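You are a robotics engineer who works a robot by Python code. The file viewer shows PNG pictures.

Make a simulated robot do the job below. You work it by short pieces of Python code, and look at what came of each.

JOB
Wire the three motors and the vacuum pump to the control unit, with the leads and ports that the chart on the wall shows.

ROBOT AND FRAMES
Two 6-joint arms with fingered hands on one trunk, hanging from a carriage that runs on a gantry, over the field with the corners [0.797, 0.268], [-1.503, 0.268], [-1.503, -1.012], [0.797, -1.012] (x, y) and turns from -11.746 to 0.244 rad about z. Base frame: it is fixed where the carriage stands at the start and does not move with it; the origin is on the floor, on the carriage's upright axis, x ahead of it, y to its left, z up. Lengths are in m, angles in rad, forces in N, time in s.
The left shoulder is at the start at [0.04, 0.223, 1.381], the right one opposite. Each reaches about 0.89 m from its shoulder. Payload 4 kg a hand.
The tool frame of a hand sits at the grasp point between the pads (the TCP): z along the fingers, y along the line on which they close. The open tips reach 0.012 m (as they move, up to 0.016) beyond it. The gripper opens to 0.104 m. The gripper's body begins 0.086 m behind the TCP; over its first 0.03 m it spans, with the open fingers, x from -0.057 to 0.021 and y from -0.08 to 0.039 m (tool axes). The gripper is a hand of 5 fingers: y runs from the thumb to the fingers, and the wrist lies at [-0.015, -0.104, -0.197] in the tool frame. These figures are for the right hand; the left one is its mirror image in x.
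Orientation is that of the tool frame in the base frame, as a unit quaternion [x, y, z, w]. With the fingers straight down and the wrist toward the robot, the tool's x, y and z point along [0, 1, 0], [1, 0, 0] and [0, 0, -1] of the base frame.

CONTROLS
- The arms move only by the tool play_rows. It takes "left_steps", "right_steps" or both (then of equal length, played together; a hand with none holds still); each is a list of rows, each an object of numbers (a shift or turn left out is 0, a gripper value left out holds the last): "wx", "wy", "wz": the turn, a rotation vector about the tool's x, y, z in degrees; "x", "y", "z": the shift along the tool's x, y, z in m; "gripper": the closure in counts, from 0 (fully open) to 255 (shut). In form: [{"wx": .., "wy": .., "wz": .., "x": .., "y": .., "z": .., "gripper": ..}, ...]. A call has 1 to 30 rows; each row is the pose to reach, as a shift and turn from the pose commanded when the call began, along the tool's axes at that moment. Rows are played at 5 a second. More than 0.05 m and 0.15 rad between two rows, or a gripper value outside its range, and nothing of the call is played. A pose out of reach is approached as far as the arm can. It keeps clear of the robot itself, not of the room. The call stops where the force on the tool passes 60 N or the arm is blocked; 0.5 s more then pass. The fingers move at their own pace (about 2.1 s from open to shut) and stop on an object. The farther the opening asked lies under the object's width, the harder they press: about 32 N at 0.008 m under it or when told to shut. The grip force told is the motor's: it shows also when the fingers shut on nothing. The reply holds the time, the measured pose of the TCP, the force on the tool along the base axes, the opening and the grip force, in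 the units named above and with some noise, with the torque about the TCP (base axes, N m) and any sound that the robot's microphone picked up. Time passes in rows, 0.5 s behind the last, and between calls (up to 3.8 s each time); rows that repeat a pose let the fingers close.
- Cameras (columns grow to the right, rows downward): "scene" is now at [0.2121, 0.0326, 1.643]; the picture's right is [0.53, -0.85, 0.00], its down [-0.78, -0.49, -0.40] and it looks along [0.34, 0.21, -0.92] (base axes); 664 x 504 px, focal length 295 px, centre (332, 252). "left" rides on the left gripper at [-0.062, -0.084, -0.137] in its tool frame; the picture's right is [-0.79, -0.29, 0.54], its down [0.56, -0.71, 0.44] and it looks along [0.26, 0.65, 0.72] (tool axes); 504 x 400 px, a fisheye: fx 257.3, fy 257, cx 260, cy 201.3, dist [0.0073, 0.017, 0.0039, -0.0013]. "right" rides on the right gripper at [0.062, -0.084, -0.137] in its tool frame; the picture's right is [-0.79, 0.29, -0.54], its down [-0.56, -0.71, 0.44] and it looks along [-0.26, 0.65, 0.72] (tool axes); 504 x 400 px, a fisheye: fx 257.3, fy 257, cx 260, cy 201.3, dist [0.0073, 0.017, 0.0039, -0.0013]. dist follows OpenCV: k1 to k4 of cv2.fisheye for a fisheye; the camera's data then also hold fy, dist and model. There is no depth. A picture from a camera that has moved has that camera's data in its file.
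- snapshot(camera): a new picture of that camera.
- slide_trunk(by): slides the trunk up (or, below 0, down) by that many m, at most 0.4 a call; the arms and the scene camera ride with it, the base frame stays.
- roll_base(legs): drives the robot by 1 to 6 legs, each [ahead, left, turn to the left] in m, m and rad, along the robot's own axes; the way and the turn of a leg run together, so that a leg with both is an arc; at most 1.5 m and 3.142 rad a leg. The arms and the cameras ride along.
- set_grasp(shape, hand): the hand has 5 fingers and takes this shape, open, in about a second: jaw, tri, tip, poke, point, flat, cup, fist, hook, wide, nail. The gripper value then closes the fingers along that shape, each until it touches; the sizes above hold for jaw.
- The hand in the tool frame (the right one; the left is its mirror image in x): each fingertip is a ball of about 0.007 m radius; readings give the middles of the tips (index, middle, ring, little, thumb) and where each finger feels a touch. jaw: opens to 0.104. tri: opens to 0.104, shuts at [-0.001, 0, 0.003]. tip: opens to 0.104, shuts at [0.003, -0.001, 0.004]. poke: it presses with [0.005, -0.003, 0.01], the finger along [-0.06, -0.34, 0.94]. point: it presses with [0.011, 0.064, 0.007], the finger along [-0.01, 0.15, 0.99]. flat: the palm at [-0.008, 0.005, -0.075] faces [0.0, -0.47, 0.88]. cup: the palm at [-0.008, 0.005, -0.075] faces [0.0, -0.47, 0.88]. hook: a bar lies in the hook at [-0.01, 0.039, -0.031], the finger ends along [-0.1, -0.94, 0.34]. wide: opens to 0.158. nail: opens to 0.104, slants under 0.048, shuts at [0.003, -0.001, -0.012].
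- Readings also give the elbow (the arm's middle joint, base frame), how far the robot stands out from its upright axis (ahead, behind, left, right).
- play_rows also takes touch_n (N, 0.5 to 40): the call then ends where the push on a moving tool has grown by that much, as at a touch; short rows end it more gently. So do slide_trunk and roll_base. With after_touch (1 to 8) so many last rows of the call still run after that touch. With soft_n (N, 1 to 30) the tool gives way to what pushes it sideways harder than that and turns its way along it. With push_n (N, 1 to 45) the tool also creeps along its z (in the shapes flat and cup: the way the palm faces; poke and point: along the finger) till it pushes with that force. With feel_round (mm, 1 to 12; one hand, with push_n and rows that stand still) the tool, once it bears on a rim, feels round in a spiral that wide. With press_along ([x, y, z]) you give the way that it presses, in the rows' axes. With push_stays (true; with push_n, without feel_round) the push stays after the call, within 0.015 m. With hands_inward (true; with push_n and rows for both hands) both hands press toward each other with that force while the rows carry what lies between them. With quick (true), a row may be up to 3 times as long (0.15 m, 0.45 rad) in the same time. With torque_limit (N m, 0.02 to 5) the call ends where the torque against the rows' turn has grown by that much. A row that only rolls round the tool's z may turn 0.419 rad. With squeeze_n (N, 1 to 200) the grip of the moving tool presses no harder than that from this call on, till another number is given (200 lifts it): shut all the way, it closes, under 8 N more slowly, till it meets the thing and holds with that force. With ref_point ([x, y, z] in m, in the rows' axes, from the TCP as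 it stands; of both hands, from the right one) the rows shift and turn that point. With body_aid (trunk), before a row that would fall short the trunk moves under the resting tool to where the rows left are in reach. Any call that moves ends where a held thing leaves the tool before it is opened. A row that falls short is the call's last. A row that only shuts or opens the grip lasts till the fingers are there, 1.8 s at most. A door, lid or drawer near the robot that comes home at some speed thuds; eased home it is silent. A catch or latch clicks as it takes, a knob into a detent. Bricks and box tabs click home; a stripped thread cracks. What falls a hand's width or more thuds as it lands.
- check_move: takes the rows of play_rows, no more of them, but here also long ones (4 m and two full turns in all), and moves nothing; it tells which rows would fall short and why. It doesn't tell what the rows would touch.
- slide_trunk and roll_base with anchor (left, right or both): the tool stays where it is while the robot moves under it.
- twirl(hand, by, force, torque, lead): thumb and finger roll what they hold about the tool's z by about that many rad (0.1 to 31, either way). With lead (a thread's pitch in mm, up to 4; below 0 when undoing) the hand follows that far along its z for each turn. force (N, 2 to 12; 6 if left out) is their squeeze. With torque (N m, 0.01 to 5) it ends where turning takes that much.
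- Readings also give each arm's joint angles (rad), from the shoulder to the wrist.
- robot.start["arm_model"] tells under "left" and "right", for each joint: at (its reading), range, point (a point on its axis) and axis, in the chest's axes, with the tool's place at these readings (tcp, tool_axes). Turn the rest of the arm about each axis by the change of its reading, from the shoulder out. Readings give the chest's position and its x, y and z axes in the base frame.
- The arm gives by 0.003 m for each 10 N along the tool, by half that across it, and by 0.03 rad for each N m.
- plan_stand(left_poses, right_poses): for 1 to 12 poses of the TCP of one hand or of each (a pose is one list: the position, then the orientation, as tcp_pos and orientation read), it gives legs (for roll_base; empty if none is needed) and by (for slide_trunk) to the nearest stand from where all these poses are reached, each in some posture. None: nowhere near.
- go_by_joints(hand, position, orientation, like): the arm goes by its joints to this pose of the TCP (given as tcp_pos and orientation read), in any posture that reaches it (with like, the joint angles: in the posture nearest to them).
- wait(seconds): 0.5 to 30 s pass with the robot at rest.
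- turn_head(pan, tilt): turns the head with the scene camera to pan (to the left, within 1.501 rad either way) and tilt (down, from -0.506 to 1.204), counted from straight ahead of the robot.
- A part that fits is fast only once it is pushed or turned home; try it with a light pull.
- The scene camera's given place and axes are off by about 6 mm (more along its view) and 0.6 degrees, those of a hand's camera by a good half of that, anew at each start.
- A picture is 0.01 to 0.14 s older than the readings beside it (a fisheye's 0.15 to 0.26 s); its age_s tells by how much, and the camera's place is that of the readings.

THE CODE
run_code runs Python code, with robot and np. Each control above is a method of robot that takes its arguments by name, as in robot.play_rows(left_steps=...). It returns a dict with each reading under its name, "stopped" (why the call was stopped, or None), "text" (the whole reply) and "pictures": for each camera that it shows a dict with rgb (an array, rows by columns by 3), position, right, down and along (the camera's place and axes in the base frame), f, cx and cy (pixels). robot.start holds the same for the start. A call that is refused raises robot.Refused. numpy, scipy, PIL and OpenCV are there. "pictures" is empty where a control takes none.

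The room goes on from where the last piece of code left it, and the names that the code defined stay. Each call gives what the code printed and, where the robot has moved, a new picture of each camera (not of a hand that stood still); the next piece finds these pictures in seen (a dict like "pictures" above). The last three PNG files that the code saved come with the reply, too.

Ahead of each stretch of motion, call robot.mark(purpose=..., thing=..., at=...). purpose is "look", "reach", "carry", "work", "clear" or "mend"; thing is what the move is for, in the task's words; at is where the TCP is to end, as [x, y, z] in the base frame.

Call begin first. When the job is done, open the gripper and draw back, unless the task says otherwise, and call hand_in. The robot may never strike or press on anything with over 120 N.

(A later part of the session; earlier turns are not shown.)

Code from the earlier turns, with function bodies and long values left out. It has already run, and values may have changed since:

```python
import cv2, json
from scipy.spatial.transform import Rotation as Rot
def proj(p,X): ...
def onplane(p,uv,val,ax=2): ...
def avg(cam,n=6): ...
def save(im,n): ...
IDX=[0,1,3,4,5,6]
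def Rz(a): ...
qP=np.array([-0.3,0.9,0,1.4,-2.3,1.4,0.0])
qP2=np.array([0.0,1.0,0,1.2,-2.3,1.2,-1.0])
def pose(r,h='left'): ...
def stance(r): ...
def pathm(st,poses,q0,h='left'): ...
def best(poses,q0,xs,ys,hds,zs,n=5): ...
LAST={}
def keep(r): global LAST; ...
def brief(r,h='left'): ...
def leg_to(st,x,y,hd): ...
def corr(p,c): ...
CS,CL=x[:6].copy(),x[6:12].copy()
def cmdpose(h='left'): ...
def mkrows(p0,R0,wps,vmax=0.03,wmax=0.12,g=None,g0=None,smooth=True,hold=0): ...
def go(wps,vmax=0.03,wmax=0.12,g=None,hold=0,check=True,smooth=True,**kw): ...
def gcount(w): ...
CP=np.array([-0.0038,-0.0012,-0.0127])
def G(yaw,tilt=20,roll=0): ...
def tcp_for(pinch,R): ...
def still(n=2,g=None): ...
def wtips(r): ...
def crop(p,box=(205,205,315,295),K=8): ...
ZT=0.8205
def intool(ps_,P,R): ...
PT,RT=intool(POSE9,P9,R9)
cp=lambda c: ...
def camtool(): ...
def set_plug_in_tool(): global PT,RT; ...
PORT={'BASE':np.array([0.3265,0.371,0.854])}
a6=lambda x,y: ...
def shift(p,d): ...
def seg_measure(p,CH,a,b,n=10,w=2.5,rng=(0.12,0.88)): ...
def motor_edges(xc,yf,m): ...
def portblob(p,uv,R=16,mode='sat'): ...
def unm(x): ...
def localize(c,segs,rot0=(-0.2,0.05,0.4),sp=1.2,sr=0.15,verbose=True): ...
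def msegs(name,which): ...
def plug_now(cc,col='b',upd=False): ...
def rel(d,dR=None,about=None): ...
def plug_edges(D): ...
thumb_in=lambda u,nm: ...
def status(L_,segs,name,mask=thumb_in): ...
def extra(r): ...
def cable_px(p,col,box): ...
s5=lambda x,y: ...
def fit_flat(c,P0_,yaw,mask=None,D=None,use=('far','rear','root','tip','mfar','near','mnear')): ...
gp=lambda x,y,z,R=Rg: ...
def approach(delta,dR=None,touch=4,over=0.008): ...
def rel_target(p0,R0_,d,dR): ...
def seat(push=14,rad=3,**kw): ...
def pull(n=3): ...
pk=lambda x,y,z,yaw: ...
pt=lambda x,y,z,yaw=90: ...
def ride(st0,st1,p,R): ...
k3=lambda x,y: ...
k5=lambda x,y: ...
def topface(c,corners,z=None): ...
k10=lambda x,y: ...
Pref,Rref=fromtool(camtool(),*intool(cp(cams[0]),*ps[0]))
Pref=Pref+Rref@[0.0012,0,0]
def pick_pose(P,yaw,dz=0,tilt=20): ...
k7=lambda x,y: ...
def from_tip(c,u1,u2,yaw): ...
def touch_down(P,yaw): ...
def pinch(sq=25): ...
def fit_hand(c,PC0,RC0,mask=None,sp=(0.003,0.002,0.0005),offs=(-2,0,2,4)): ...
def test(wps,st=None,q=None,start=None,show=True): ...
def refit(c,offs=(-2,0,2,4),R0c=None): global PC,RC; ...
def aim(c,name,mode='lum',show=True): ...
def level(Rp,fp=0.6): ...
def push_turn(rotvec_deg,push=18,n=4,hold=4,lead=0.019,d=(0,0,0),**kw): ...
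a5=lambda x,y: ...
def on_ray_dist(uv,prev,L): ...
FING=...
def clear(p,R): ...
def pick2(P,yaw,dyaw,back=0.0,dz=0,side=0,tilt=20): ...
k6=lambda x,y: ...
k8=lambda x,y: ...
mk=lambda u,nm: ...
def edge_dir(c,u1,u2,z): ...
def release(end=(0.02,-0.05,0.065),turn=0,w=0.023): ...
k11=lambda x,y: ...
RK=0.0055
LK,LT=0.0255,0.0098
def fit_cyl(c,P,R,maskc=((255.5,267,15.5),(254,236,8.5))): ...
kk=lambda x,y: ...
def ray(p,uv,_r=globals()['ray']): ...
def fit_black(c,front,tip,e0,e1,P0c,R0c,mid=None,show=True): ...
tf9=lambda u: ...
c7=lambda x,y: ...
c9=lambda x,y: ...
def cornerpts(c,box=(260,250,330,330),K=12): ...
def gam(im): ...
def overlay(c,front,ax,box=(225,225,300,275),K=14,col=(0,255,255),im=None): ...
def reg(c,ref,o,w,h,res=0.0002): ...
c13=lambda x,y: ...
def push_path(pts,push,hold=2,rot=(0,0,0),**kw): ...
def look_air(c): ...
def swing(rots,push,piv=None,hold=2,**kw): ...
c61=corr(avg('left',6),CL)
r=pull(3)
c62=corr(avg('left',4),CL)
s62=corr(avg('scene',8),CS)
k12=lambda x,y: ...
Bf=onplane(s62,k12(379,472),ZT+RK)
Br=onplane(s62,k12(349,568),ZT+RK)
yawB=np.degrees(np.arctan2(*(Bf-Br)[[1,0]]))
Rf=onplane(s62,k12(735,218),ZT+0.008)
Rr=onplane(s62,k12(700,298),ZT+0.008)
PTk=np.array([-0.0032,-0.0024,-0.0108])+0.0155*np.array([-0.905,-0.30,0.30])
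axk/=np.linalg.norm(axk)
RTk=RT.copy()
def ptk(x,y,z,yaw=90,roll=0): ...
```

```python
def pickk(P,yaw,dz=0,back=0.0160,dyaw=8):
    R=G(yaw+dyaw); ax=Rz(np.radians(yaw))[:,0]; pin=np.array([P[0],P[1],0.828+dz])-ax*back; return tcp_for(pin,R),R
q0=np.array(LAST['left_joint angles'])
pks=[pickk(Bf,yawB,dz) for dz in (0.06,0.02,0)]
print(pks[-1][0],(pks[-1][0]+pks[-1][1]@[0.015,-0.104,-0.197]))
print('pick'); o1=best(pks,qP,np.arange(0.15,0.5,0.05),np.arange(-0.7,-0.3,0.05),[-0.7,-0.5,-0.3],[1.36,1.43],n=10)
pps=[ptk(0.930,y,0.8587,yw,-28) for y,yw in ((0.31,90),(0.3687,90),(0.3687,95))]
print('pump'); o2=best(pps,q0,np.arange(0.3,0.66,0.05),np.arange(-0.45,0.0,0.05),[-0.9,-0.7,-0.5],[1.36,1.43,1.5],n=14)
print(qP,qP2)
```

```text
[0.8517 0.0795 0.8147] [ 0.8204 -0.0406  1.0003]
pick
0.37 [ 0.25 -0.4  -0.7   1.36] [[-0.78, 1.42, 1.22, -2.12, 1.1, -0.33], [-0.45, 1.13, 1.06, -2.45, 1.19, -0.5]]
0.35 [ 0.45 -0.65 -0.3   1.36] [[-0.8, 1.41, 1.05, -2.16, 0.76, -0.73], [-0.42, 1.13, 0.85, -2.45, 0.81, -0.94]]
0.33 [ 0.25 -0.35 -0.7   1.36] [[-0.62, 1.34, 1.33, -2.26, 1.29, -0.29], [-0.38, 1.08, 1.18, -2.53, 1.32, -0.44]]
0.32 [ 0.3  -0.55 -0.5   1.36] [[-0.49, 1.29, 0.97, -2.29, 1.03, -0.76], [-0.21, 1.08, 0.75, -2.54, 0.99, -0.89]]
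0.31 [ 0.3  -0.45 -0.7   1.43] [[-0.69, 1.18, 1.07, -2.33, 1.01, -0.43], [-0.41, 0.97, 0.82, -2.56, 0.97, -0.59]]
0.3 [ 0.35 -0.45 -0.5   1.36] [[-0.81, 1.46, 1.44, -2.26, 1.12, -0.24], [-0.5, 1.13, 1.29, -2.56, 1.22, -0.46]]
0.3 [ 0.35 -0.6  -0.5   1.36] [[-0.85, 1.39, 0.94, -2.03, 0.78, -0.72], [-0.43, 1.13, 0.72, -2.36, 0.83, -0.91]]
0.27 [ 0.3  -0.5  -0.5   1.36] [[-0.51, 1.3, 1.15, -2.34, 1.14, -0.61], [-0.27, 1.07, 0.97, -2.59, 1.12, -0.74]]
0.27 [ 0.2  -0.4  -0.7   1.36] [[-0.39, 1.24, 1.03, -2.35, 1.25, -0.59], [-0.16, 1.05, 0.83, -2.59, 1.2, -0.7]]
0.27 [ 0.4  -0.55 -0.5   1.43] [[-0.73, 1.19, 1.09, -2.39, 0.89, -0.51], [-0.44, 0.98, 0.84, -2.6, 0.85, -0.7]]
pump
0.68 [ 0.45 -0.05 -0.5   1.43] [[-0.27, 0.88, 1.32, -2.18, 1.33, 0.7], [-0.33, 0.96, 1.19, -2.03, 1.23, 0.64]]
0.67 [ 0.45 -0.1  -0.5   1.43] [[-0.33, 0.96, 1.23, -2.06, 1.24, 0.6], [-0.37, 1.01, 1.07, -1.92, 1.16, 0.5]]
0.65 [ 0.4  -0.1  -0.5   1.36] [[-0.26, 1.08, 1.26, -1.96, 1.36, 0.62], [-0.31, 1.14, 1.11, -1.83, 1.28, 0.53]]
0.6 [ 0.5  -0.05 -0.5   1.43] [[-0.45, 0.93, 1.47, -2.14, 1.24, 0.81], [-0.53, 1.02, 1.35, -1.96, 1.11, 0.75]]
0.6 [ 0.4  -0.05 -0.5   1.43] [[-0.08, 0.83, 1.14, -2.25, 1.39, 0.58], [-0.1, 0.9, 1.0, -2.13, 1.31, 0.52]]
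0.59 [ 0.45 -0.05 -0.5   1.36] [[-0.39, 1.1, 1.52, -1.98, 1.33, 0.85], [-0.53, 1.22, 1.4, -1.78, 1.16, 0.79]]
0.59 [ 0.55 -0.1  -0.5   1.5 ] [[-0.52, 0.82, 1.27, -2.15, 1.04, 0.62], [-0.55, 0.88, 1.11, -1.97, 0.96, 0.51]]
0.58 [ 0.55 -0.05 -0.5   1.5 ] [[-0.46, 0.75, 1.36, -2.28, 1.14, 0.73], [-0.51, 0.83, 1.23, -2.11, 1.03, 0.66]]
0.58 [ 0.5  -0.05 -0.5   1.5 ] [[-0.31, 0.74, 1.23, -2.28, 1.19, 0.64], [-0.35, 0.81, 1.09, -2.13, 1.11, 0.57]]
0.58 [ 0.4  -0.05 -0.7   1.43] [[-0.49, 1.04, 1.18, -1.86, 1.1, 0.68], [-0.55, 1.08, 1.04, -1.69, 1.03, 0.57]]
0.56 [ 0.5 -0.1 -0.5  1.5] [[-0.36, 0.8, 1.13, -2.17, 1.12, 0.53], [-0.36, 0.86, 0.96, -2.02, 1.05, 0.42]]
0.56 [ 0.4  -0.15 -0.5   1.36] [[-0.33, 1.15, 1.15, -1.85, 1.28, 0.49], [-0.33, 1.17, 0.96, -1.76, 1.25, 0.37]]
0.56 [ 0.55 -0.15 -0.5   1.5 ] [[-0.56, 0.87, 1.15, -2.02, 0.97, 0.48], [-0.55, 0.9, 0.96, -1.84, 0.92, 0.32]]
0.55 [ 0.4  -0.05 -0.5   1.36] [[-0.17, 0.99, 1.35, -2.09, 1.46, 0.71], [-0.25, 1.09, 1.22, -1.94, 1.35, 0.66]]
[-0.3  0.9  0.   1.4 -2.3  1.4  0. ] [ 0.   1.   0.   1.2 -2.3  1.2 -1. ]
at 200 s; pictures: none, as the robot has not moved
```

```python
p_a,R_a=cmdpose(); st0=stance(LAST)
wrel=[(p_a+[0,-0.008,0.008],R_a),(p_a+[0.005,-0.018,0.03],R_a),(p_a+[0.03,-0.04,0.065],Rz(np.radians(-20))@R_a)]
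m,qs=test(wrel); qe=qs[-1]; pe,Re=wrel[-1]
res_=[]
for x in np.arange(0.32,0.47,0.03):
    for y in np.arange(-0.6,-0.4,0.03):
        st=(x,y,-0.5,1.43); p1=pe+[x-st0[0],y-st0[1],0]
        m,qs=test([pickk(Bf,yawB,0.05),pickk(Bf,yawB,0.02),pickk(Bf,yawB,0)],st=st,q=qe,start=(p1,Re),show=False)
        res_.append((round(m,2),round(x,2),round(y,2),p1.round(2).tolist(),qs[-1][IDX].round(2).tolist() if qs else None))
for a in sorted(res_,key=lambda a:-a[0])[:10]: print(a)
```

```text
0.38 5 5 [[-0.46, 1.05, 0.78, -1.79, 1.52, 0.12], [-0.68, 1.24, 1.16, -1.76, 1.47, 0.16], [-0.68, 1.24, 1.16, -1.76, 1.47, 0.16]]
(np.float64(0.31), np.float64(0.41), np.float64(-0.57), [0.79, -0.05, 0.92], [-0.46, 0.98, 0.77, -2.55, 0.78, -0.74])
(np.float64(0.31), np.float64(0.44), np.float64(-0.6), [0.82, -0.08, 0.92], [-0.52, 0.98, 0.71, -2.48, 0.68, -0.79])
(np.float64(0.31), np.float64(0.44), np.float64(-0.57), [0.82, -0.05, 0.92], [-0.58, 1.0, 0.88, -2.55, 0.77, -0.64])
(np.float64(0.26), np.float64(0.41), np.float64(-0.54), [0.79, -0.02, 0.92], [-0.5, 0.98, 0.92, -2.61, 0.87, -0.63])
(np.float64(0.26), np.float64(0.44), np.float64(-0.54), [0.82, -0.02, 0.92], [-0.62, 1.0, 1.01, -2.6, 0.86, -0.53])
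(np.float64(0.24), np.float64(0.38), np.float64(-0.57), [0.76, -0.05, 0.92], [-0.31, 0.96, 0.64, -2.58, 0.78, -0.85])
(np.float64(0.23), np.float64(0.38), np.float64(-0.54), [0.76, -0.02, 0.92], [-0.37, 0.96, 0.81, -2.63, 0.88, -0.73])
(np.float64(0.21), np.float64(0.41), np.float64(-0.51), [0.79, 0.01, 0.92], [-0.52, 0.98, 1.04, -2.65, 0.96, -0.54])
(np.float64(0.21), np.float64(0.44), np.float64(-0.51), [0.82, 0.01, 0.92], [-0.63, 1.0, 1.12, -2.65, 0.95, -0.45])
(np.float64(0.19), np.float64(0.35), np.float64(-0.54), [0.73, -0.02, 0.92], [-0.21, 0.94, 0.67, -2.67, 0.87, -0.83])
at 200 s; pictures: none, as the robot has not moved
```

```python
W=np.array([p_a+R_a@(np.array(v[:3])-[0,0.007,0]) for v in FING['idx']]); pts=np.concatenate([W[i]+(W[i+1]-W[i])*np.linspace(0,1,8)[:,None] for i in range(2)])
lo,hi=np.array([0.643,0.341,0.853]),np.array([0.6605,0.368,0.8646]); dmin=(np.linalg.norm(np.maximum(np.maximum(lo-pts,pts-hi),0),axis=1)-0.0095).min(); print('index to blue plug',dmin)
robot.mark(purpose="clear",thing="black lead",at=wrel[-1][0].tolist())
rows,poses=mkrows(p_a,R_a,wrel,vmax=0.02,g=gcount(0.015))
for rw in rows[-2:]: rw['gripper']=float(gcount(0.024))
r=keep(robot.play_rows(left_steps=still(1,gcount(0.015))+rows)); brief(r); extra(r)
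c63=corr(avg('left',3),CL); save(crop(c63,(200,100,480,330),4),'a.png')
```

```text
index to blue plug 0.00272483816759707
t 203.6 stop None tcp [0.7337, 0.3113, 0.9161] F [1.2, 0.1, 0.1] M [0.04, -0.04, 0.01] w 0.023 ff 0.1 q [-0.686, 1.244, 0.0, 1.169, -1.752, 1.461, 0.176] st [ 0.359 -0.21  -0.5    1.429]
[]
at 204 s; pictures: scene, left, a.png
```

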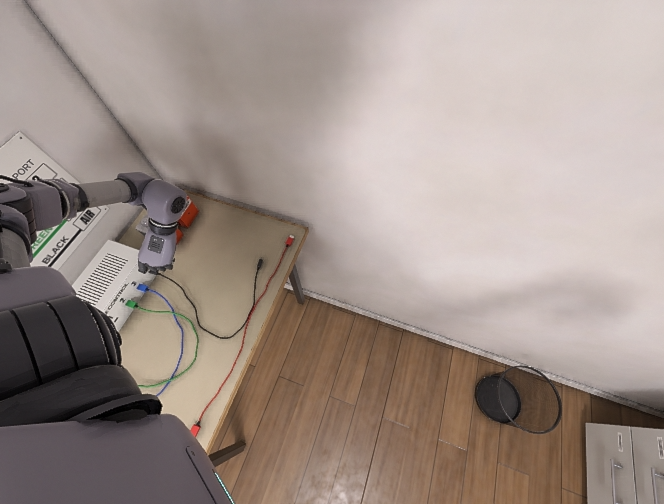

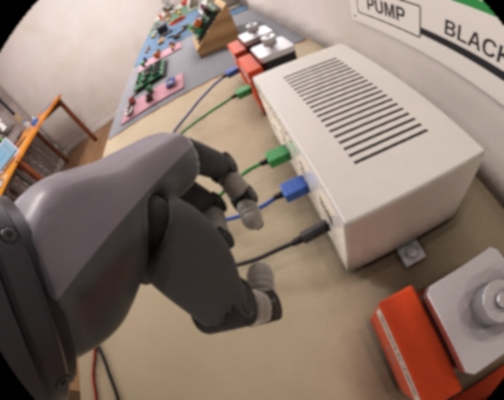

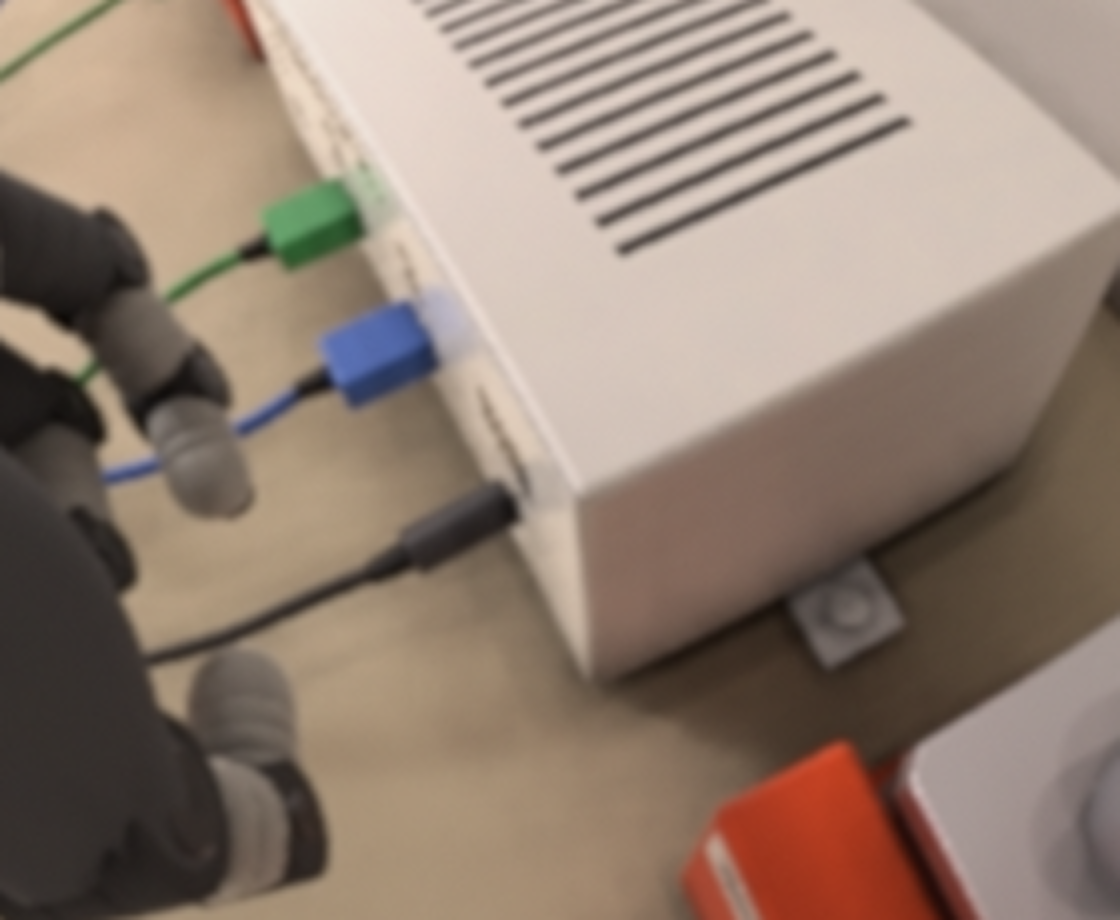

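```python
k4=lambda x,y:np.array([(x+.5)/4-.5+200,(y+.5)/4-.5+100])
print('black front',onplane(c63,k4(505,500),0.8587).round(4),'rear',onplane(c63,k4(412,551),0.8587).round(4),'blue front top',onplane(c63,k4(420,322),0.8646).round(4))
hov=pickk(Bf,yawB,0.022)
robot.mark(purpose="reach",thing="black lead's other plug",at=pickk(Bf,yawB,0)[0].tolist())
r=keep(robot.roll_base(legs=[leg_to(stance(LAST),0.41,-0.555,-0.5)])); brief(r); extra(r)
if r['stopped'] is None:
    r=go([pickk(Bf,yawB,0.05),hov],g=gcount(0.025),hold=1); wtips(r)
    c64=corr(avg('left',4),CL)
    im=crop(c64,(205,215,335,320),9).copy()
    for X in (Bf,Br): cv2.drawMarker(im,tuple(np.round((proj(c64,X)-[205,215]+.5)*9-.5).astype(int).tolist()),(0,255,255),cv2.MARKER_CROSS,14,1)
    save(im,'a.png')
```

```text
black front [0.7048 0.3649 0.8587] rear [0.7065 0.3408 0.8587] blue front top [0.6523 0.367  0.8646]
t 206.0 stop None tcp [0.7895, -0.0335, 0.9176] F [0.1, 0.7, -0.6] M [0.03, 0.0, 0.02] w 0.023 ff 0.1 q [-0.684, 1.243, 0.0, 1.168, -1.752, 1.463, 0.175] st [ 0.411 -0.555 -0.503  1.43 ]
[]
t 209.1 stop None tcp [0.8507, 0.0783, 0.8359] F [0.1, -0.4, -0.7] M [-0.04, -0.02, 0.0] w 0.0253 ff 0.2 q [-0.595, 1.056, 0.0, 0.962, -2.512, 0.855, -0.606] st [ 0.411 -0.556 -0.503  1.43 ]
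idx [-0.0075, 0.0194, -0.0121] thumb [0.0002, -0.0203, -0.0126] world [0.8445 0.0977 0.8487] [0.8553 0.0587 0.8488] touch None
at 209 s; pictures: scene, right, left, a.png
```

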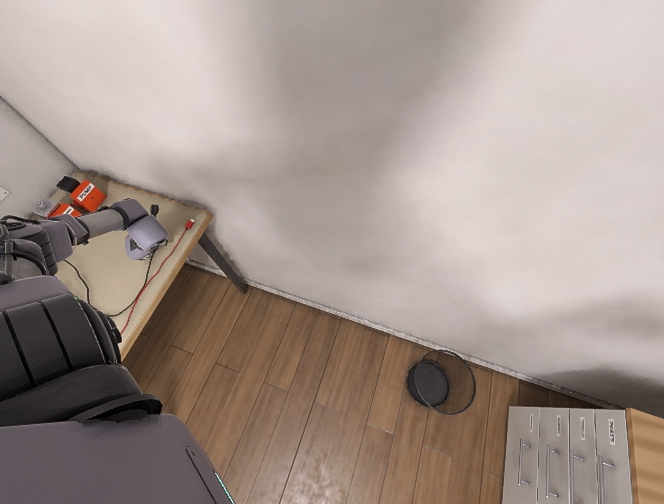

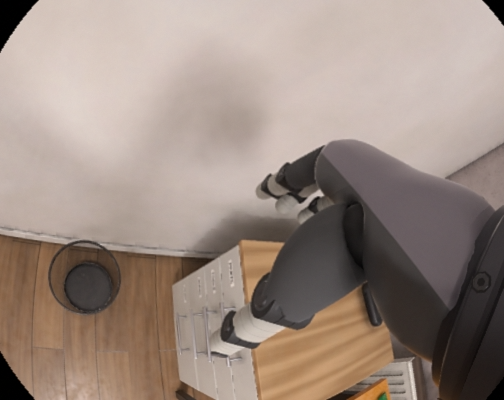

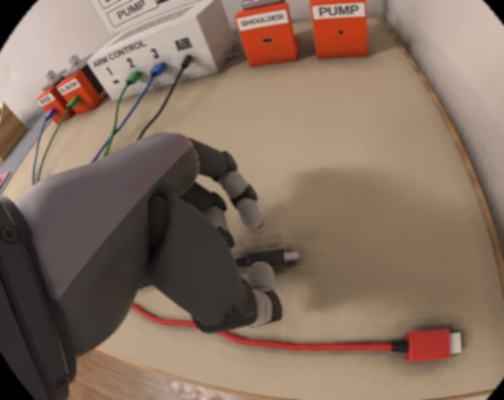

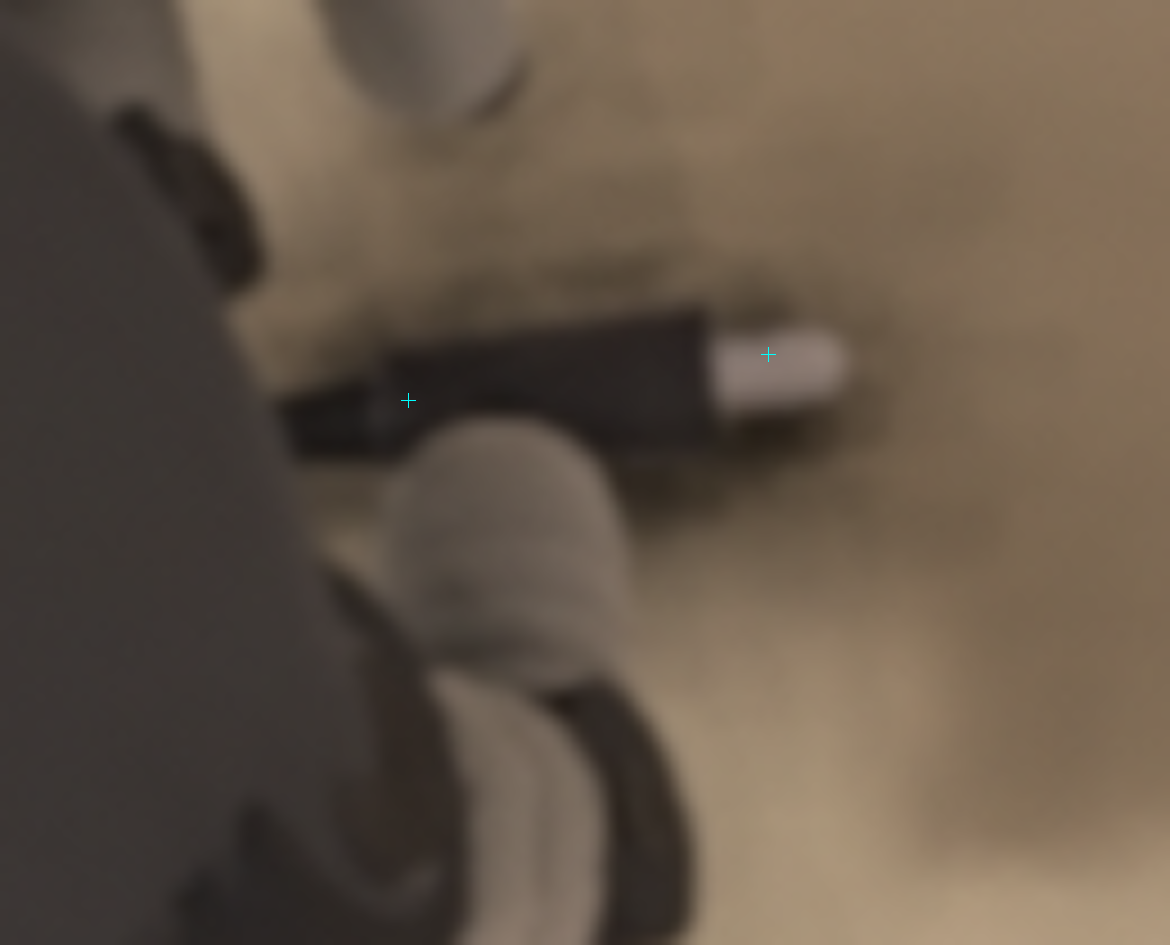

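```python
k9=lambda x,y:np.array([(x+.5)/9-.5+205,(y+.5)/9-.5+215])
F_=onplane(c64,k9(716,379),ZT+RK); T_=onplane(c64,k9(850,360),ZT+RK); a_=onplane(c64,k9(388,352),ZT+RK+0.003); b_=onplane(c64,k9(703,308),ZT+RK+0.003)
y1=np.degrees(np.arctan2(*(b_-a_)[[1,0]])); y2=np.degrees(np.arctan2(*(T_-F_)[[1,0]])); print(F_,T_,np.linalg.norm(T_-F_),y1,y2,np.linalg.norm(b_-a_))
yawB=0.75*y1+0.25*y2; Bf=F_
robot.mark(purpose="reach",thing="black lead's other plug",at=pickk(Bf,yawB,0)[0].tolist())
r=go([pickk(Bf,yawB,0.008),pickk(Bf,yawB,-0.005)],vmax=0.004,smooth=False,touch_n=2.5); wtips(r)
c65=corr(avg('left',3),CL); save(crop(c65,(205,205,335,310),9),'a.png')
```

```text
[0.8632 0.0793 0.826 ] [0.8734 0.081  0.826 ] 0.010348075874024951 10.149664733120627 9.717662738457316 0.024908136312306
t 211.1 stop stopped in row 7 (left hand): the force on the tool changed by as much as was asked; the commanded pose now lies on the row's line, as far along as the tool got tcp [0.8476, 0.0782, 0.8147] F [0.8, 0.2, 1.1] M [-0.02, 0.01, 0.02] w 0.0255 ff 0.0 q [-0.508, 0.988, 0.0, 0.873, -2.574, 0.836, -0.651] st [ 0.411 -0.556 -0.503  1.43 ]
idx [-0.0075, 0.0194, -0.0121] thumb [0.0002, -0.0203, -0.0126] world [0.8412 0.0975 0.8275] [0.8524 0.0587 0.8276] touch [[-0.0031, 0.0147, -0.0052], None, None, None, [0.0047, -0.014, -0.0066]]
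at 211 s; pictures: scene, left, a.png
```

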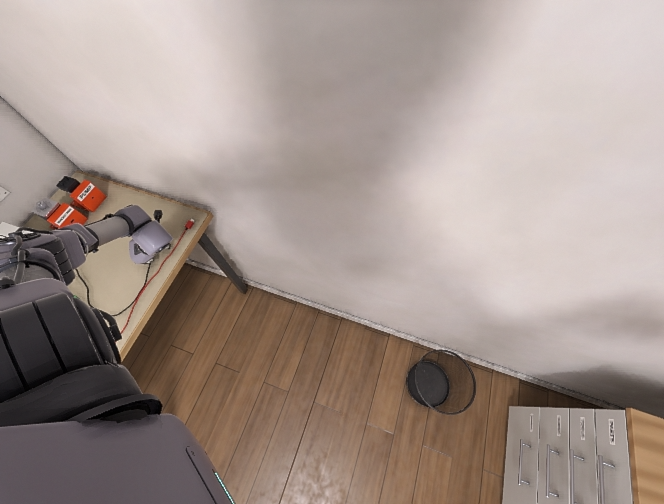

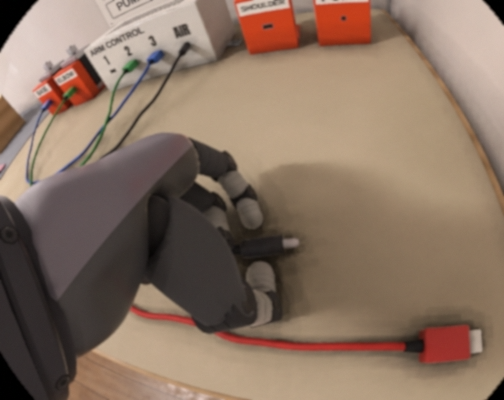

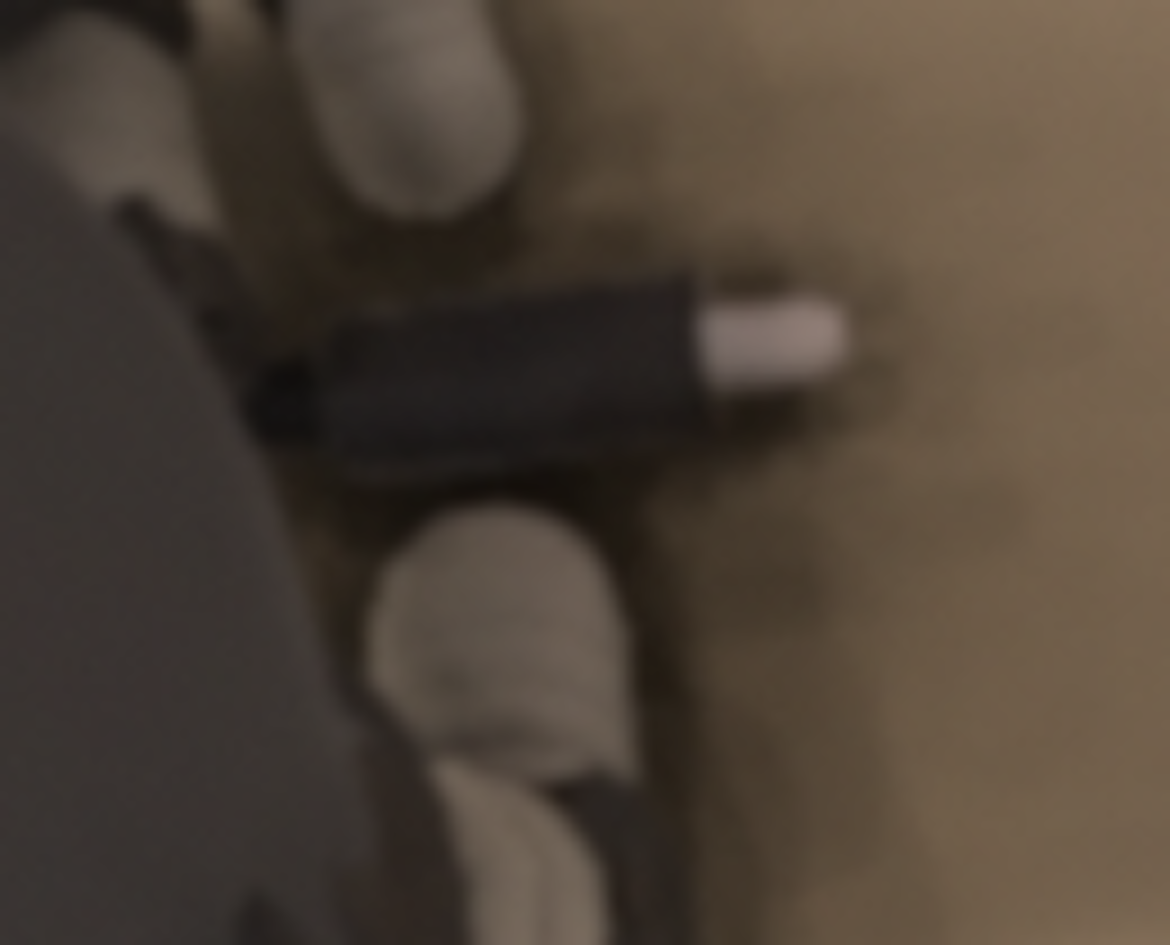

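```python
r=pinch(25)
c66=corr(avg('left',4),CL); t66=r['left_touch']
p_,R_=cmdpose()
robot.mark(purpose="carry",thing="black lead to the pump",at=ptk(0.930,0.31,0.8587,90,-28)[0].tolist())
r=go([(p_+[0,0,0.016],R_)],vmax=0.008,smooth=False,g=255); wtips(r)
c67=corr(avg('left',4),CL)
save(np.vstack([gam(crop(c,(225,225,315,280),11)) for c in (c66,c67)]),'a.png')
```

```text
t 212.6 stop None tcp [0.8479, 0.0783, 0.8152] F [1.7, -1.0, 2.8] M [-0.02, -0.01, 0.0] w 0.0076 ff 3.7 q [-0.504, 0.986, 0.0, 0.869, -2.574, 0.836, -0.653] st [ 0.411 -0.556 -0.503  1.43 ]
t 213.5 stop None tcp [0.8484, 0.0784, 0.8157] F [1.9, -0.8, 3.2] M [-0.01, 0.0, 0.03] w 0.0054 ff 25.4 q [-0.504, 0.986, 0.0, 0.869, -2.574, 0.836, -0.653] st [ 0.411 -0.556 -0.503  1.43 ]
idx [-0.0063, 0.0053, -0.0124] thumb [0.0007, -0.0132, -0.0142] world [0.8473 0.0846 0.8292] [0.8491 0.0648 0.8295] touch [[-0.0055, 0.0012, -0.0115], None, None, None, [0.0006, -0.0078, -0.0106]]
t 214.6 stop None tcp [0.8465, 0.0783, 0.8288] F [-0.4, 0.1, 0.4] M [0.01, 0.0, -0.02] w 0.0039 ff 11.6 q [-0.579, 1.037, 0.0, 0.948, -2.531, 0.857, -0.602] st [ 0.411 -0.556 -0.503  1.43 ]
idx [-0.0065, 0.0069, -0.0122] thumb [0.0003, -0.0137, -0.0131] world [0.8449 0.086  0.8421] [0.8481 0.0646 0.8418] touch [[-0.0046, 0.003, -0.0103], None, None, None, [-0.0011, -0.0076, -0.0107]]
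at 215 s; pictures: scene, left, a.png
```

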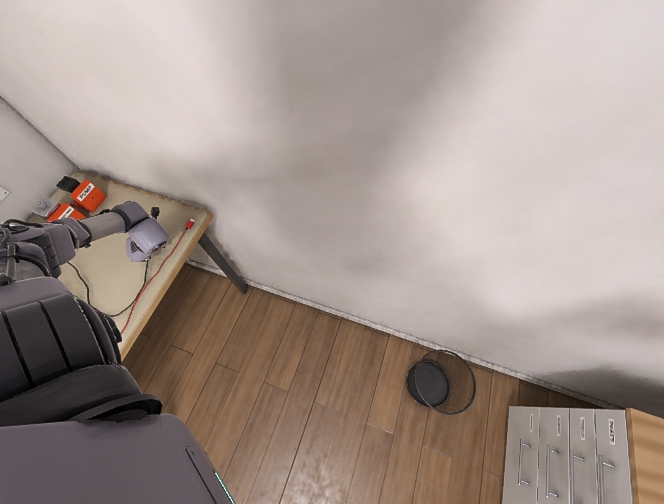

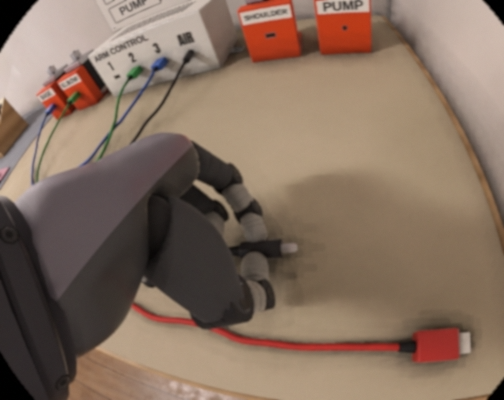

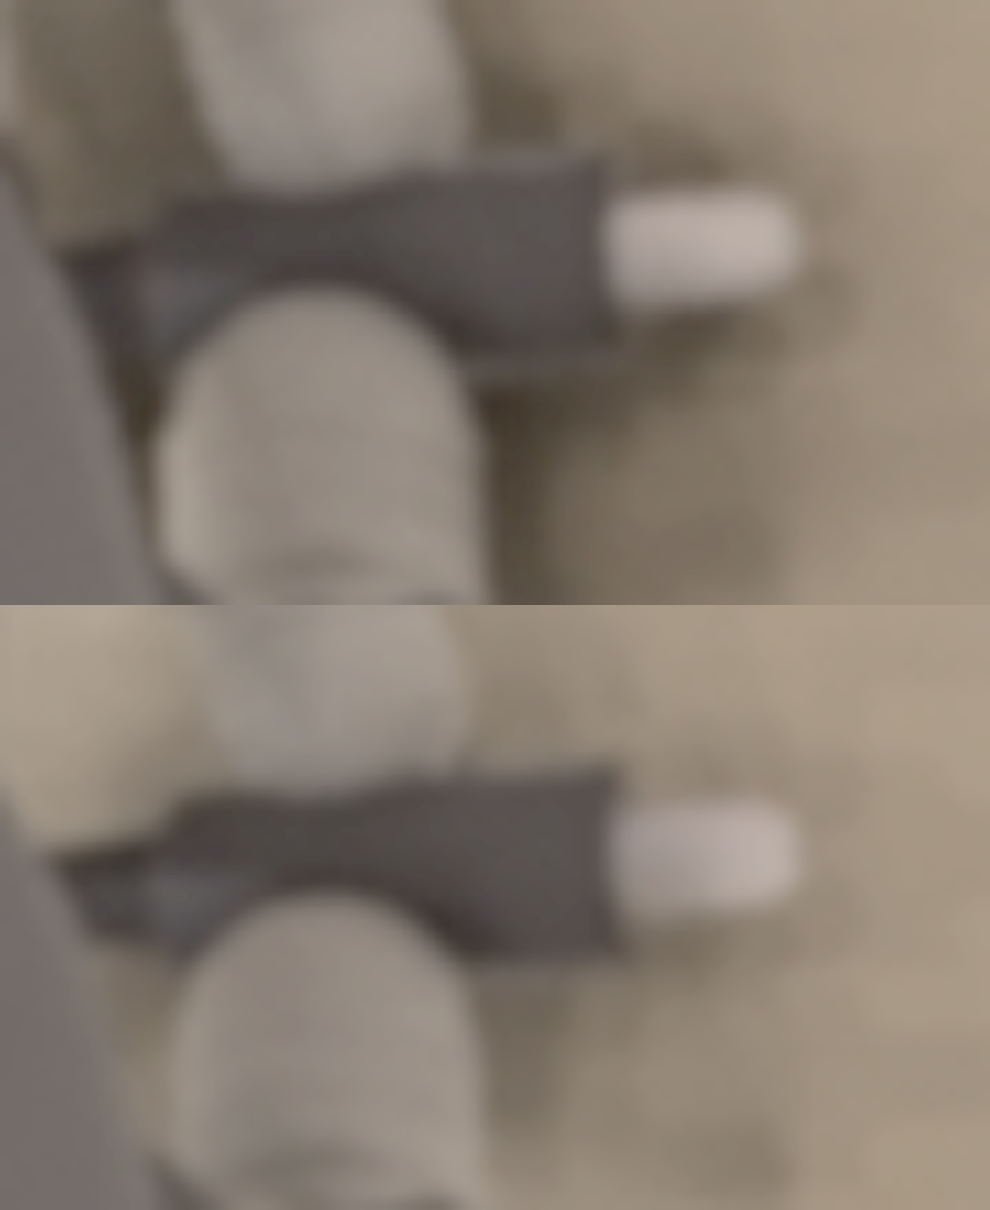

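```python
Pf=onplane(c66,kk(612,254),ZT+RK); a_=onplane(c66,kk(170,197),ZT+RK+0.003); b_=onplane(c66,kk(603,158),ZT+RK+0.003); T_=onplane(c66,kk(800,240),ZT+RK)
yaw_t=0.7*np.arctan2(*(b_-a_)[[1,0]])+0.3*np.arctan2(*(T_-Pf)[[1,0]]); print('table',Pf,np.degrees(yaw_t),np.degrees(np.arctan2(*(T_-Pf)[[1,0]])))
PCt,RCt=intool(cp(c66),Pf,Rz(yaw_t))
P_,R_=fit_black(c67,kk(622,263),kk(803,250),kk(180,198),kk(617,163),PCt,RCt)
print(P_,Rot.from_matrix(R_).as_euler('ZYX',degrees=True).round(1))
PC,RC=intool(cp(c67),P_,R_); set_plug_in_tool(); t=LAST['left_touch']; mid=(np.array(t[0])+t[4])/2; print(PT,RT[:,0],'touch mid',RT.T@(mid-PT))
def ptk(x,y,z,yaw=90,roll=0,pitch=0):
    Rp=Rot.from_euler('ZYX',[yaw,pitch,roll],degrees=True).as_matrix(); R=Rp@RT.T; return np.array([x,y,z])-R@PT,R
for ky,kz in ((-0.033,-0.022),):
    d=np.linalg.norm(np.array([0,ky,kz])-camtool()[0])
    for uv in ((274.5,298),(273,288)):
        rr=ray(c67,np.array(uv,float)); Y=c67['position']+rr/np.linalg.norm(rr)*d; print('knuckle',uv,(R_.T@(Y-P_)*1000).round(1))
save(crop(c67,(220,225,320,335),9),'a.png')
for roll in (-22,-25,-28): print(roll,clear(*ptk(0.930,0.3687,0.8587,92,roll)))
# pump hole from the pictures taken during the pick
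obs=[]
for c in (c64,c65,c67):
    u,_=portblob(c,proj(c,PORT['PUMP']),14,'sat'); u2,_=portblob(c,proj(c,PORT['SHOULDER']),14,'sat'); print(u.round(1),onplane(c,u,0.3685,1).round(4),u2.round(1),onplane(c,u2,0.3685,1).round(4))
```

```text
table [0.8615 0.0774 0.826 ] 7.062554881286818 6.117325448582577
x [ 0.52 -0.44 -0.38 -0.32  0.32] res [ 0.1 -0.   0.3  0.3  0.1 -0.3  0.3 -0.4 -0.3 -0.2  0.1]
[0.8609 0.0757 0.8416] [ 6.7  0.4 -0. ]
[-0.0151 -0.008  -0.0066] [-0.8769 -0.3403  0.3398] touch mid [-0.014   0.0009 -0.0009]
knuckle (274.5, 298) [ -2.6 -32.6   8.4]
knuckle (273, 288) [ -3.2 -27.3   9.8]
-22 [(np.float64(-4.9), ('thumb', 'pump')), (np.float64(3.1), ('wrist', 'wall')), (np.float64(10.6), ('idx', 'pump'))]
-25 [(np.float64(-4.9), ('thumb', 'pump')), (np.float64(10.6), ('idx', 'pump')), (np.float64(13.8), ('wrist', 'wall'))]
-28 [(np.float64(-4.8), ('thumb', 'pump')), (np.float64(10.6), ('idx', 'pump')), (np.float64(21.2), ('thumb', 'pm'))]
[340.2  32. ] [0.9273 0.3685 0.8624] [266.9  39.9] [0.8268 0.3685 0.8623]
[343.2  17.8] [0.9258 0.3685 0.8633] [267.4  26. ] [0.8254 0.3685 0.8631]
[344.3  27.4] [0.9261 0.3685 0.8634] [270.1  34.9] [0.8254 0.3685 0.8633]
at 215 s; pictures: a.png
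```

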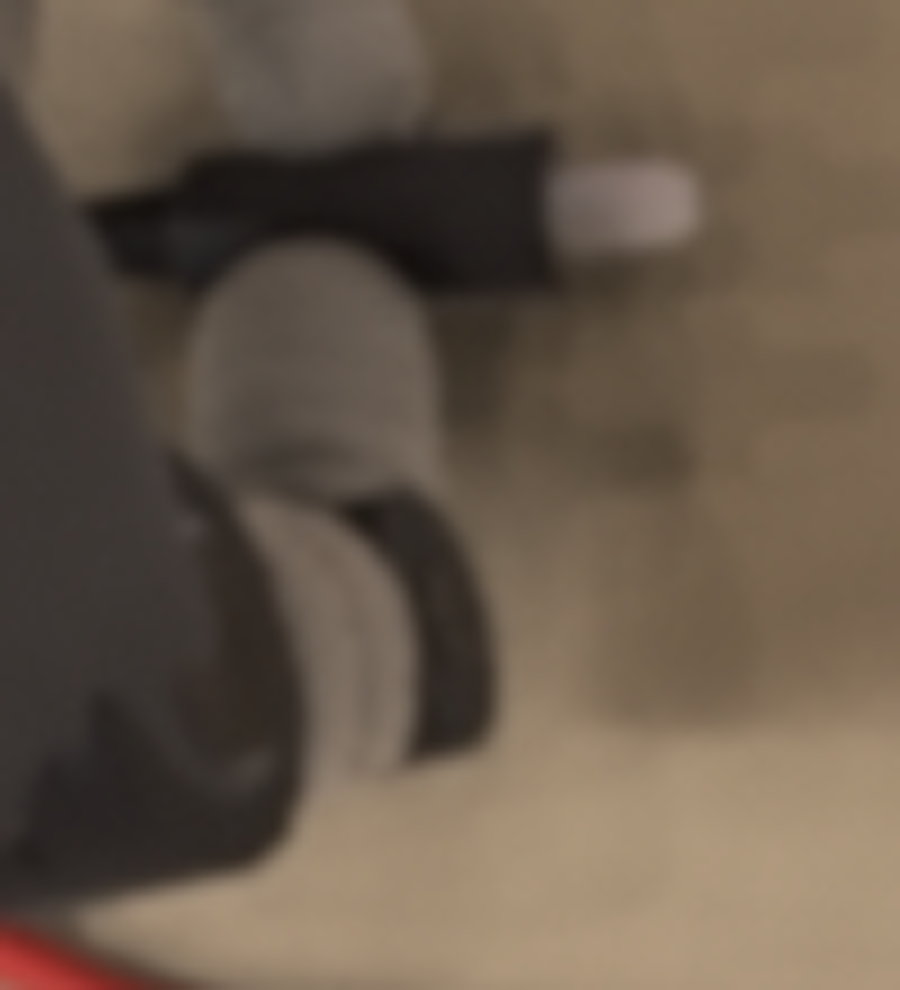

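```python
p0,R0=cmdpose(); st0=stance(LAST); q0=np.array(LAST['left_joint angles'])
ROLL=-28
pre=ptk(0.9285,0.3687-0.045-LT,0.8595,90,ROLL); fin=ptk(0.9285,0.3687,0.8587,90,ROLL); fin2=ptk(0.9285,0.3687,0.8587,95,ROLL)
res_=[]
for x in (0.42,0.45,0.48,0.51):
  for y in (-0.32,-0.29,-0.26,-0.23,-0.2):
    d=np.array([x-st0[0],y-st0[1],0])
    for Y1,rl in ((50,-10),(70,-20),(85,-28)):
      for ex,ey in ((0.91,0.28),(0.89,0.27),(0.91,0.30)):
        mid_=ptk(ex-d[0],ey-d[1],0.885,Y1,rl)
        m1,qs=test([(p0+[0,0,0.02],R0),mid_],show=False)
        if m1<0: continue
        m2,qs2=test([pre,fin,fin2],st=(x,y,-0.5,1.43),q=qs[-1],start=(mid_[0]+d,mid_[1]),show=False)
        res_.append((round(min(m1,m2),2),round(m1,2),round(m2,2),x,y,Y1,ex,ey,mid_[0].round(3).tolist(),qs2[-1][IDX].round(2).tolist() if qs2 else None))
for a in sorted(res_,key=lambda a:(-a[0],a[4]))[:20]: print(a)
```

```text
(np.float64(0.39), np.float64(0.39), np.float64(0.42), 0.51, -0.23, 50, 0.91, 0.28, [0.802, -0.056, 0.873], [-0.61, 1.08, 0.84, -1.59, 0.97, 0.23])
(np.float64(0.39), np.float64(0.39), np.float64(0.45), 0.48, -0.2, 50, 0.91, 0.28, [0.832, -0.086, 0.873], [-0.48, 1.06, 0.85, -1.72, 1.05, 0.31])
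(np.float64(0.39), np.float64(0.39), np.float64(0.45), 0.48, -0.2, 50, 0.89, 0.27, [0.812, -0.096, 0.873], [-0.48, 1.06, 0.85, -1.72, 1.05, 0.31])
(np.float64(0.39), np.float64(0.39), np.float64(0.45), 0.48, -0.2, 50, 0.91, 0.3, [0.832, -0.066, 0.873], [-0.48, 1.06, 0.85, -1.72, 1.05, 0.31])
(np.float64(0.39), np.float64(0.39), np.float64(0.45), 0.48, -0.2, 70, 0.91, 0.28, [0.838, -0.089, 0.873], [-0.48, 1.06, 0.85, -1.72, 1.05, 0.31])
(np.float64(0.39), np.float64(0.39), np.float64(0.45), 0.48, -0.2, 70, 0.89, 0.27, [0.818, -0.099, 0.873], [-0.48, 1.06, 0.85, -1.72, 1.05, 0.31])
(np.float64(0.39), np.float64(0.39), np.float64(0.45), 0.48, -0.2, 70, 0.91, 0.3, [0.838, -0.069, 0.873], [-0.48, 1.06, 0.85, -1.72, 1.05, 0.31])
(np.float64(0.39), np.float64(0.39), np.float64(0.45), 0.48, -0.2, 85, 0.91, 0.28, [0.843, -0.09, 0.873], [-0.48, 1.06, 0.85, -1.72, 1.05, 0.31])
(np.float64(0.39), np.float64(0.39), np.float64(0.46), 0.51, -0.2, 50, 0.91, 0.28, [0.802, -0.086, 0.873], [-0.65, 1.1, 0.96, -1.63, 0.96, 0.36])
(np.float64(0.39), np.float64(0.39), np.float64(0.41), 0.51, -0.2, 50, 0.89, 0.27, [0.782, -0.096, 0.873], [-0.65, 1.1, 0.96, -1.63, 0.96, 0.36])
(np.float64(0.39), np.float64(0.39), np.float64(0.44), 0.51, -0.2, 50, 0.91, 0.3, [0.802, -0.066, 0.873], [-0.65, 1.1, 0.96, -1.63, 0.96, 0.36])
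(np.float64(0.38), np.float64(0.38), np.float64(0.4), 0.51, -0.23, 50, 0.91, 0.3, [0.802, -0.036, 0.873], [-0.61, 1.08, 0.84, -1.59, 0.97, 0.23])
(np.float64(0.37), np.float64(0.37), np.float64(0.45), 0.48, -0.2, 85, 0.91, 0.3, [0.843, -0.07, 0.873], [-0.48, 1.06, 0.85, -1.72, 1.05, 0.31])
(np.float64(0.35), np.float64(0.35), np.float64(0.38), 0.51, -0.2, 70, 0.91, 0.28, [0.808, -0.089, 0.873], [-0.65, 1.1, 0.96, -1.63, 0.96, 0.36])
(np.float64(0.34), np.float64(0.34), np.float64(0.36), 0.51, -0.23, 50, 0.89, 0.27, [0.782, -0.066, 0.873], [-0.61, 1.08, 0.84, -1.59, 0.97, 0.23])
(np.float64(0.32), np.float64(0.39), np.float64(0.32), 0.48, -0.23, 50, 0.91, 0.28, [0.832, -0.056, 0.873], [-0.43, 1.05, 0.72, -1.69, 1.05, 0.18])
(np.float64(0.32), np.float64(0.39), np.float64(0.32), 0.48, -0.23, 50, 0.89, 0.27, [0.812, -0.066, 0.873], [-0.43, 1.05, 0.72, -1.69, 1.05, 0.18])
(np.float64(0.32), np.float64(0.39), np.float64(0.32), 0.48, -0.23, 50, 0.91, 0.3, [0.832, -0.036, 0.873], [-0.43, 1.05, 0.72, -1.69, 1.05, 0.18])
(np.float64(0.32), np.float64(0.39), np.float64(0.32), 0.48, -0.23, 70, 0.91, 0.28, [0.838, -0.059, 0.873], [-0.43, 1.05, 0.72, -1.69, 1.05, 0.18])
(np.float64(0.32), np.float64(0.37), np.float64(0.32), 0.48, -0.23, 70, 0.89, 0.27, [0.818, -0.069, 0.873], [-0.43, 1.05, 0.72, -1.69, 1.05, 0.18])
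at 215 s; pictures: none, as the robot has not moved
```

```python
res_=[]
for Y1,rl in ((30,0),(40,-5),(50,-10),(60,-15)):
  for hx,hy in ((0.86,0.08),(0.865,0.10)):
    mid_=ptk(hx,hy,0.875,Y1,rl); m1,qs=test([mid_],show=False)
    if m1<0: print('no',Y1,hx,hy,m1); continue
    for x,y in ((0.45,-0.2),(0.48,-0.22),(0.48,-0.19),(0.45,-0.16),(0.5,-0.23)):
        q=qs[-1]; ms=[]
        for u in np.linspace(0,1,12):
            m,qq=pathm((st0[0]+(x-st0[0])*u,st0[1]+(y-st0[1])*u,-0.5,1.43),[mid_],q); ms.append(m); q=qq[-1] if qq else q
        m2,qs2=test([ptk(0.915,0.25,0.872,85,ROLL),pre,fin,fin2],st=(x,y,-0.5,1.43),q=q,start=mid_,show=False)
        res_.append((round(float(min(m1,min(ms),m2)),2),round(float(m1),2),round(float(min(ms)),2),round(float(m2),2),x,y,Y1,hx,hy,q[IDX].round(2).tolist()))
for a in sorted(res_,key=lambda a:-a[0])[:12]: print(a)
```

```text
(0.29, 0.29, 0.29, 0.36, 0.48, -0.22, 60, 0.86, 0.08, [-0.4, 0.75, 1.71, -2.46, 1.69, 0.56])
(0.29, 0.29, 0.29, 0.4, 0.5, -0.23, 60, 0.86, 0.08, [-0.47, 0.78, 1.75, -2.44, 1.64, 0.6])
(0.25, 0.29, 0.25, 0.32, 0.45, -0.2, 60, 0.86, 0.08, [-0.28, 0.69, 1.65, -2.52, 1.76, 0.51])
(0.24, 0.35, 0.24, 0.34, 0.5, -0.23, 50, 0.86, 0.08, [-0.44, 0.73, 1.76, -2.56, 1.76, 0.42])
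(0.24, 0.29, 0.24, 0.32, 0.48, -0.19, 60, 0.86, 0.08, [-0.34, 0.66, 1.73, -2.55, 1.77, 0.56])
(0.22, 0.22, 0.22, 0.34, 0.48, -0.22, 50, 0.865, 0.1, [-0.39, 0.76, 1.69, -2.54, 1.75, 0.38])
(0.22, 0.22, 0.22, 0.39, 0.5, -0.23, 50, 0.865, 0.1, [-0.47, 0.79, 1.73, -2.51, 1.71, 0.41])
(0.21, 0.35, 0.21, 0.29, 0.48, -0.22, 50, 0.86, 0.08, [-0.37, 0.7, 1.72, -2.59, 1.8, 0.38])
(0.19, 0.31, 0.19, 0.27, 0.5, -0.23, 40, 0.865, 0.1, [-0.45, 0.73, 1.76, -2.66, 1.81, 0.24])
(0.19, 0.22, 0.19, 0.26, 0.45, -0.2, 50, 0.865, 0.1, [-0.28, 0.7, 1.63, -2.6, 1.82, 0.32])
(0.18, 0.22, 0.18, 0.26, 0.48, -0.19, 50, 0.865, 0.1, [-0.34, 0.67, 1.72, -2.62, 1.83, 0.37])
(0.16, 0.31, 0.16, 0.23, 0.48, -0.22, 40, 0.865, 0.1, [-0.38, 0.7, 1.72, -2.69, 1.85, 0.2])
at 215 s; pictures: none, as the robot has not moved
```

```python
mid_=ptk(0.86,0.08,0.875,58,-14)
robot.mark(purpose="carry",thing="black lead to the pump",at=pre[0].tolist())
r=go([mid_],vmax=0.02,g=255)
r=keep(robot.roll_base(legs=[leg_to(stance(LAST),0.49,-0.225,-0.5)],anchor='left')); brief(r); extra(r)
if r['stopped'] is None:
    r=go([ptk(0.915,0.25,0.872,85,ROLL),pre],hold=1); wtips(r)
    c68=corr(avg('left',6),CL)
    save(gam(crop(c68,(225,225,315,280),11)),'b.png')
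    uv=proj(c68,PORT['PUMP']); print(uv)
    im=crop(c68,(220,150,420,310),7).copy(); cv2.drawMarker(im,tuple(np.round((uv-[220,150]+.5)*7-.5).astype(int).tolist()),(0,255,255),cv2.MARKER_CROSS,14,1); save(im,'a.png')
```

```text
t 217.2 stop None tcp [0.8529, 0.067, 0.8635] F [0.2, 1.0, -0.2] M [-0.02, 0.0, -0.01] w 0.0038 ff 11.3 q [-0.431, 1.094, 0.0, 0.712, -1.962, 1.143, -0.326] st [ 0.411 -0.556 -0.503  1.43 ]
t 224.4 stop None tcp [0.8532, 0.0709, 0.8636] F [0.3, 0.4, 1.1] M [-0.01, -0.03, 0.0] w 0.0044 ff 10.8 q [-0.422, 0.747, 0.0, 1.733, -2.484, 1.702, 0.546] st [ 0.491 -0.221 -0.5    1.43 ]
[]
t 226.9 stop None tcp [0.9324, 0.2995, 0.8478] F [-1.0, -0.3, -0.5] M [0.0, 0.0, 0.0] w 0.0045 ff 11.0 q [-0.585, 1.087, 0.0, 1.031, -1.747, 1.0, 0.394] st [ 0.491 -0.222 -0.5    1.43 ]
idx [-0.005, 0.0062, -0.011] thumb [-0.0012, -0.0128, -0.0123] world [0.9209 0.2981 0.8549] [0.9374 0.3008 0.8648] touch [[-0.0052, 0.003, -0.01], None, None, None, [-0.0036, -0.0076, -0.0091]]
[370.04   241.3251]
at 227 s; pictures: scene, right, left, b.png, a.png
```

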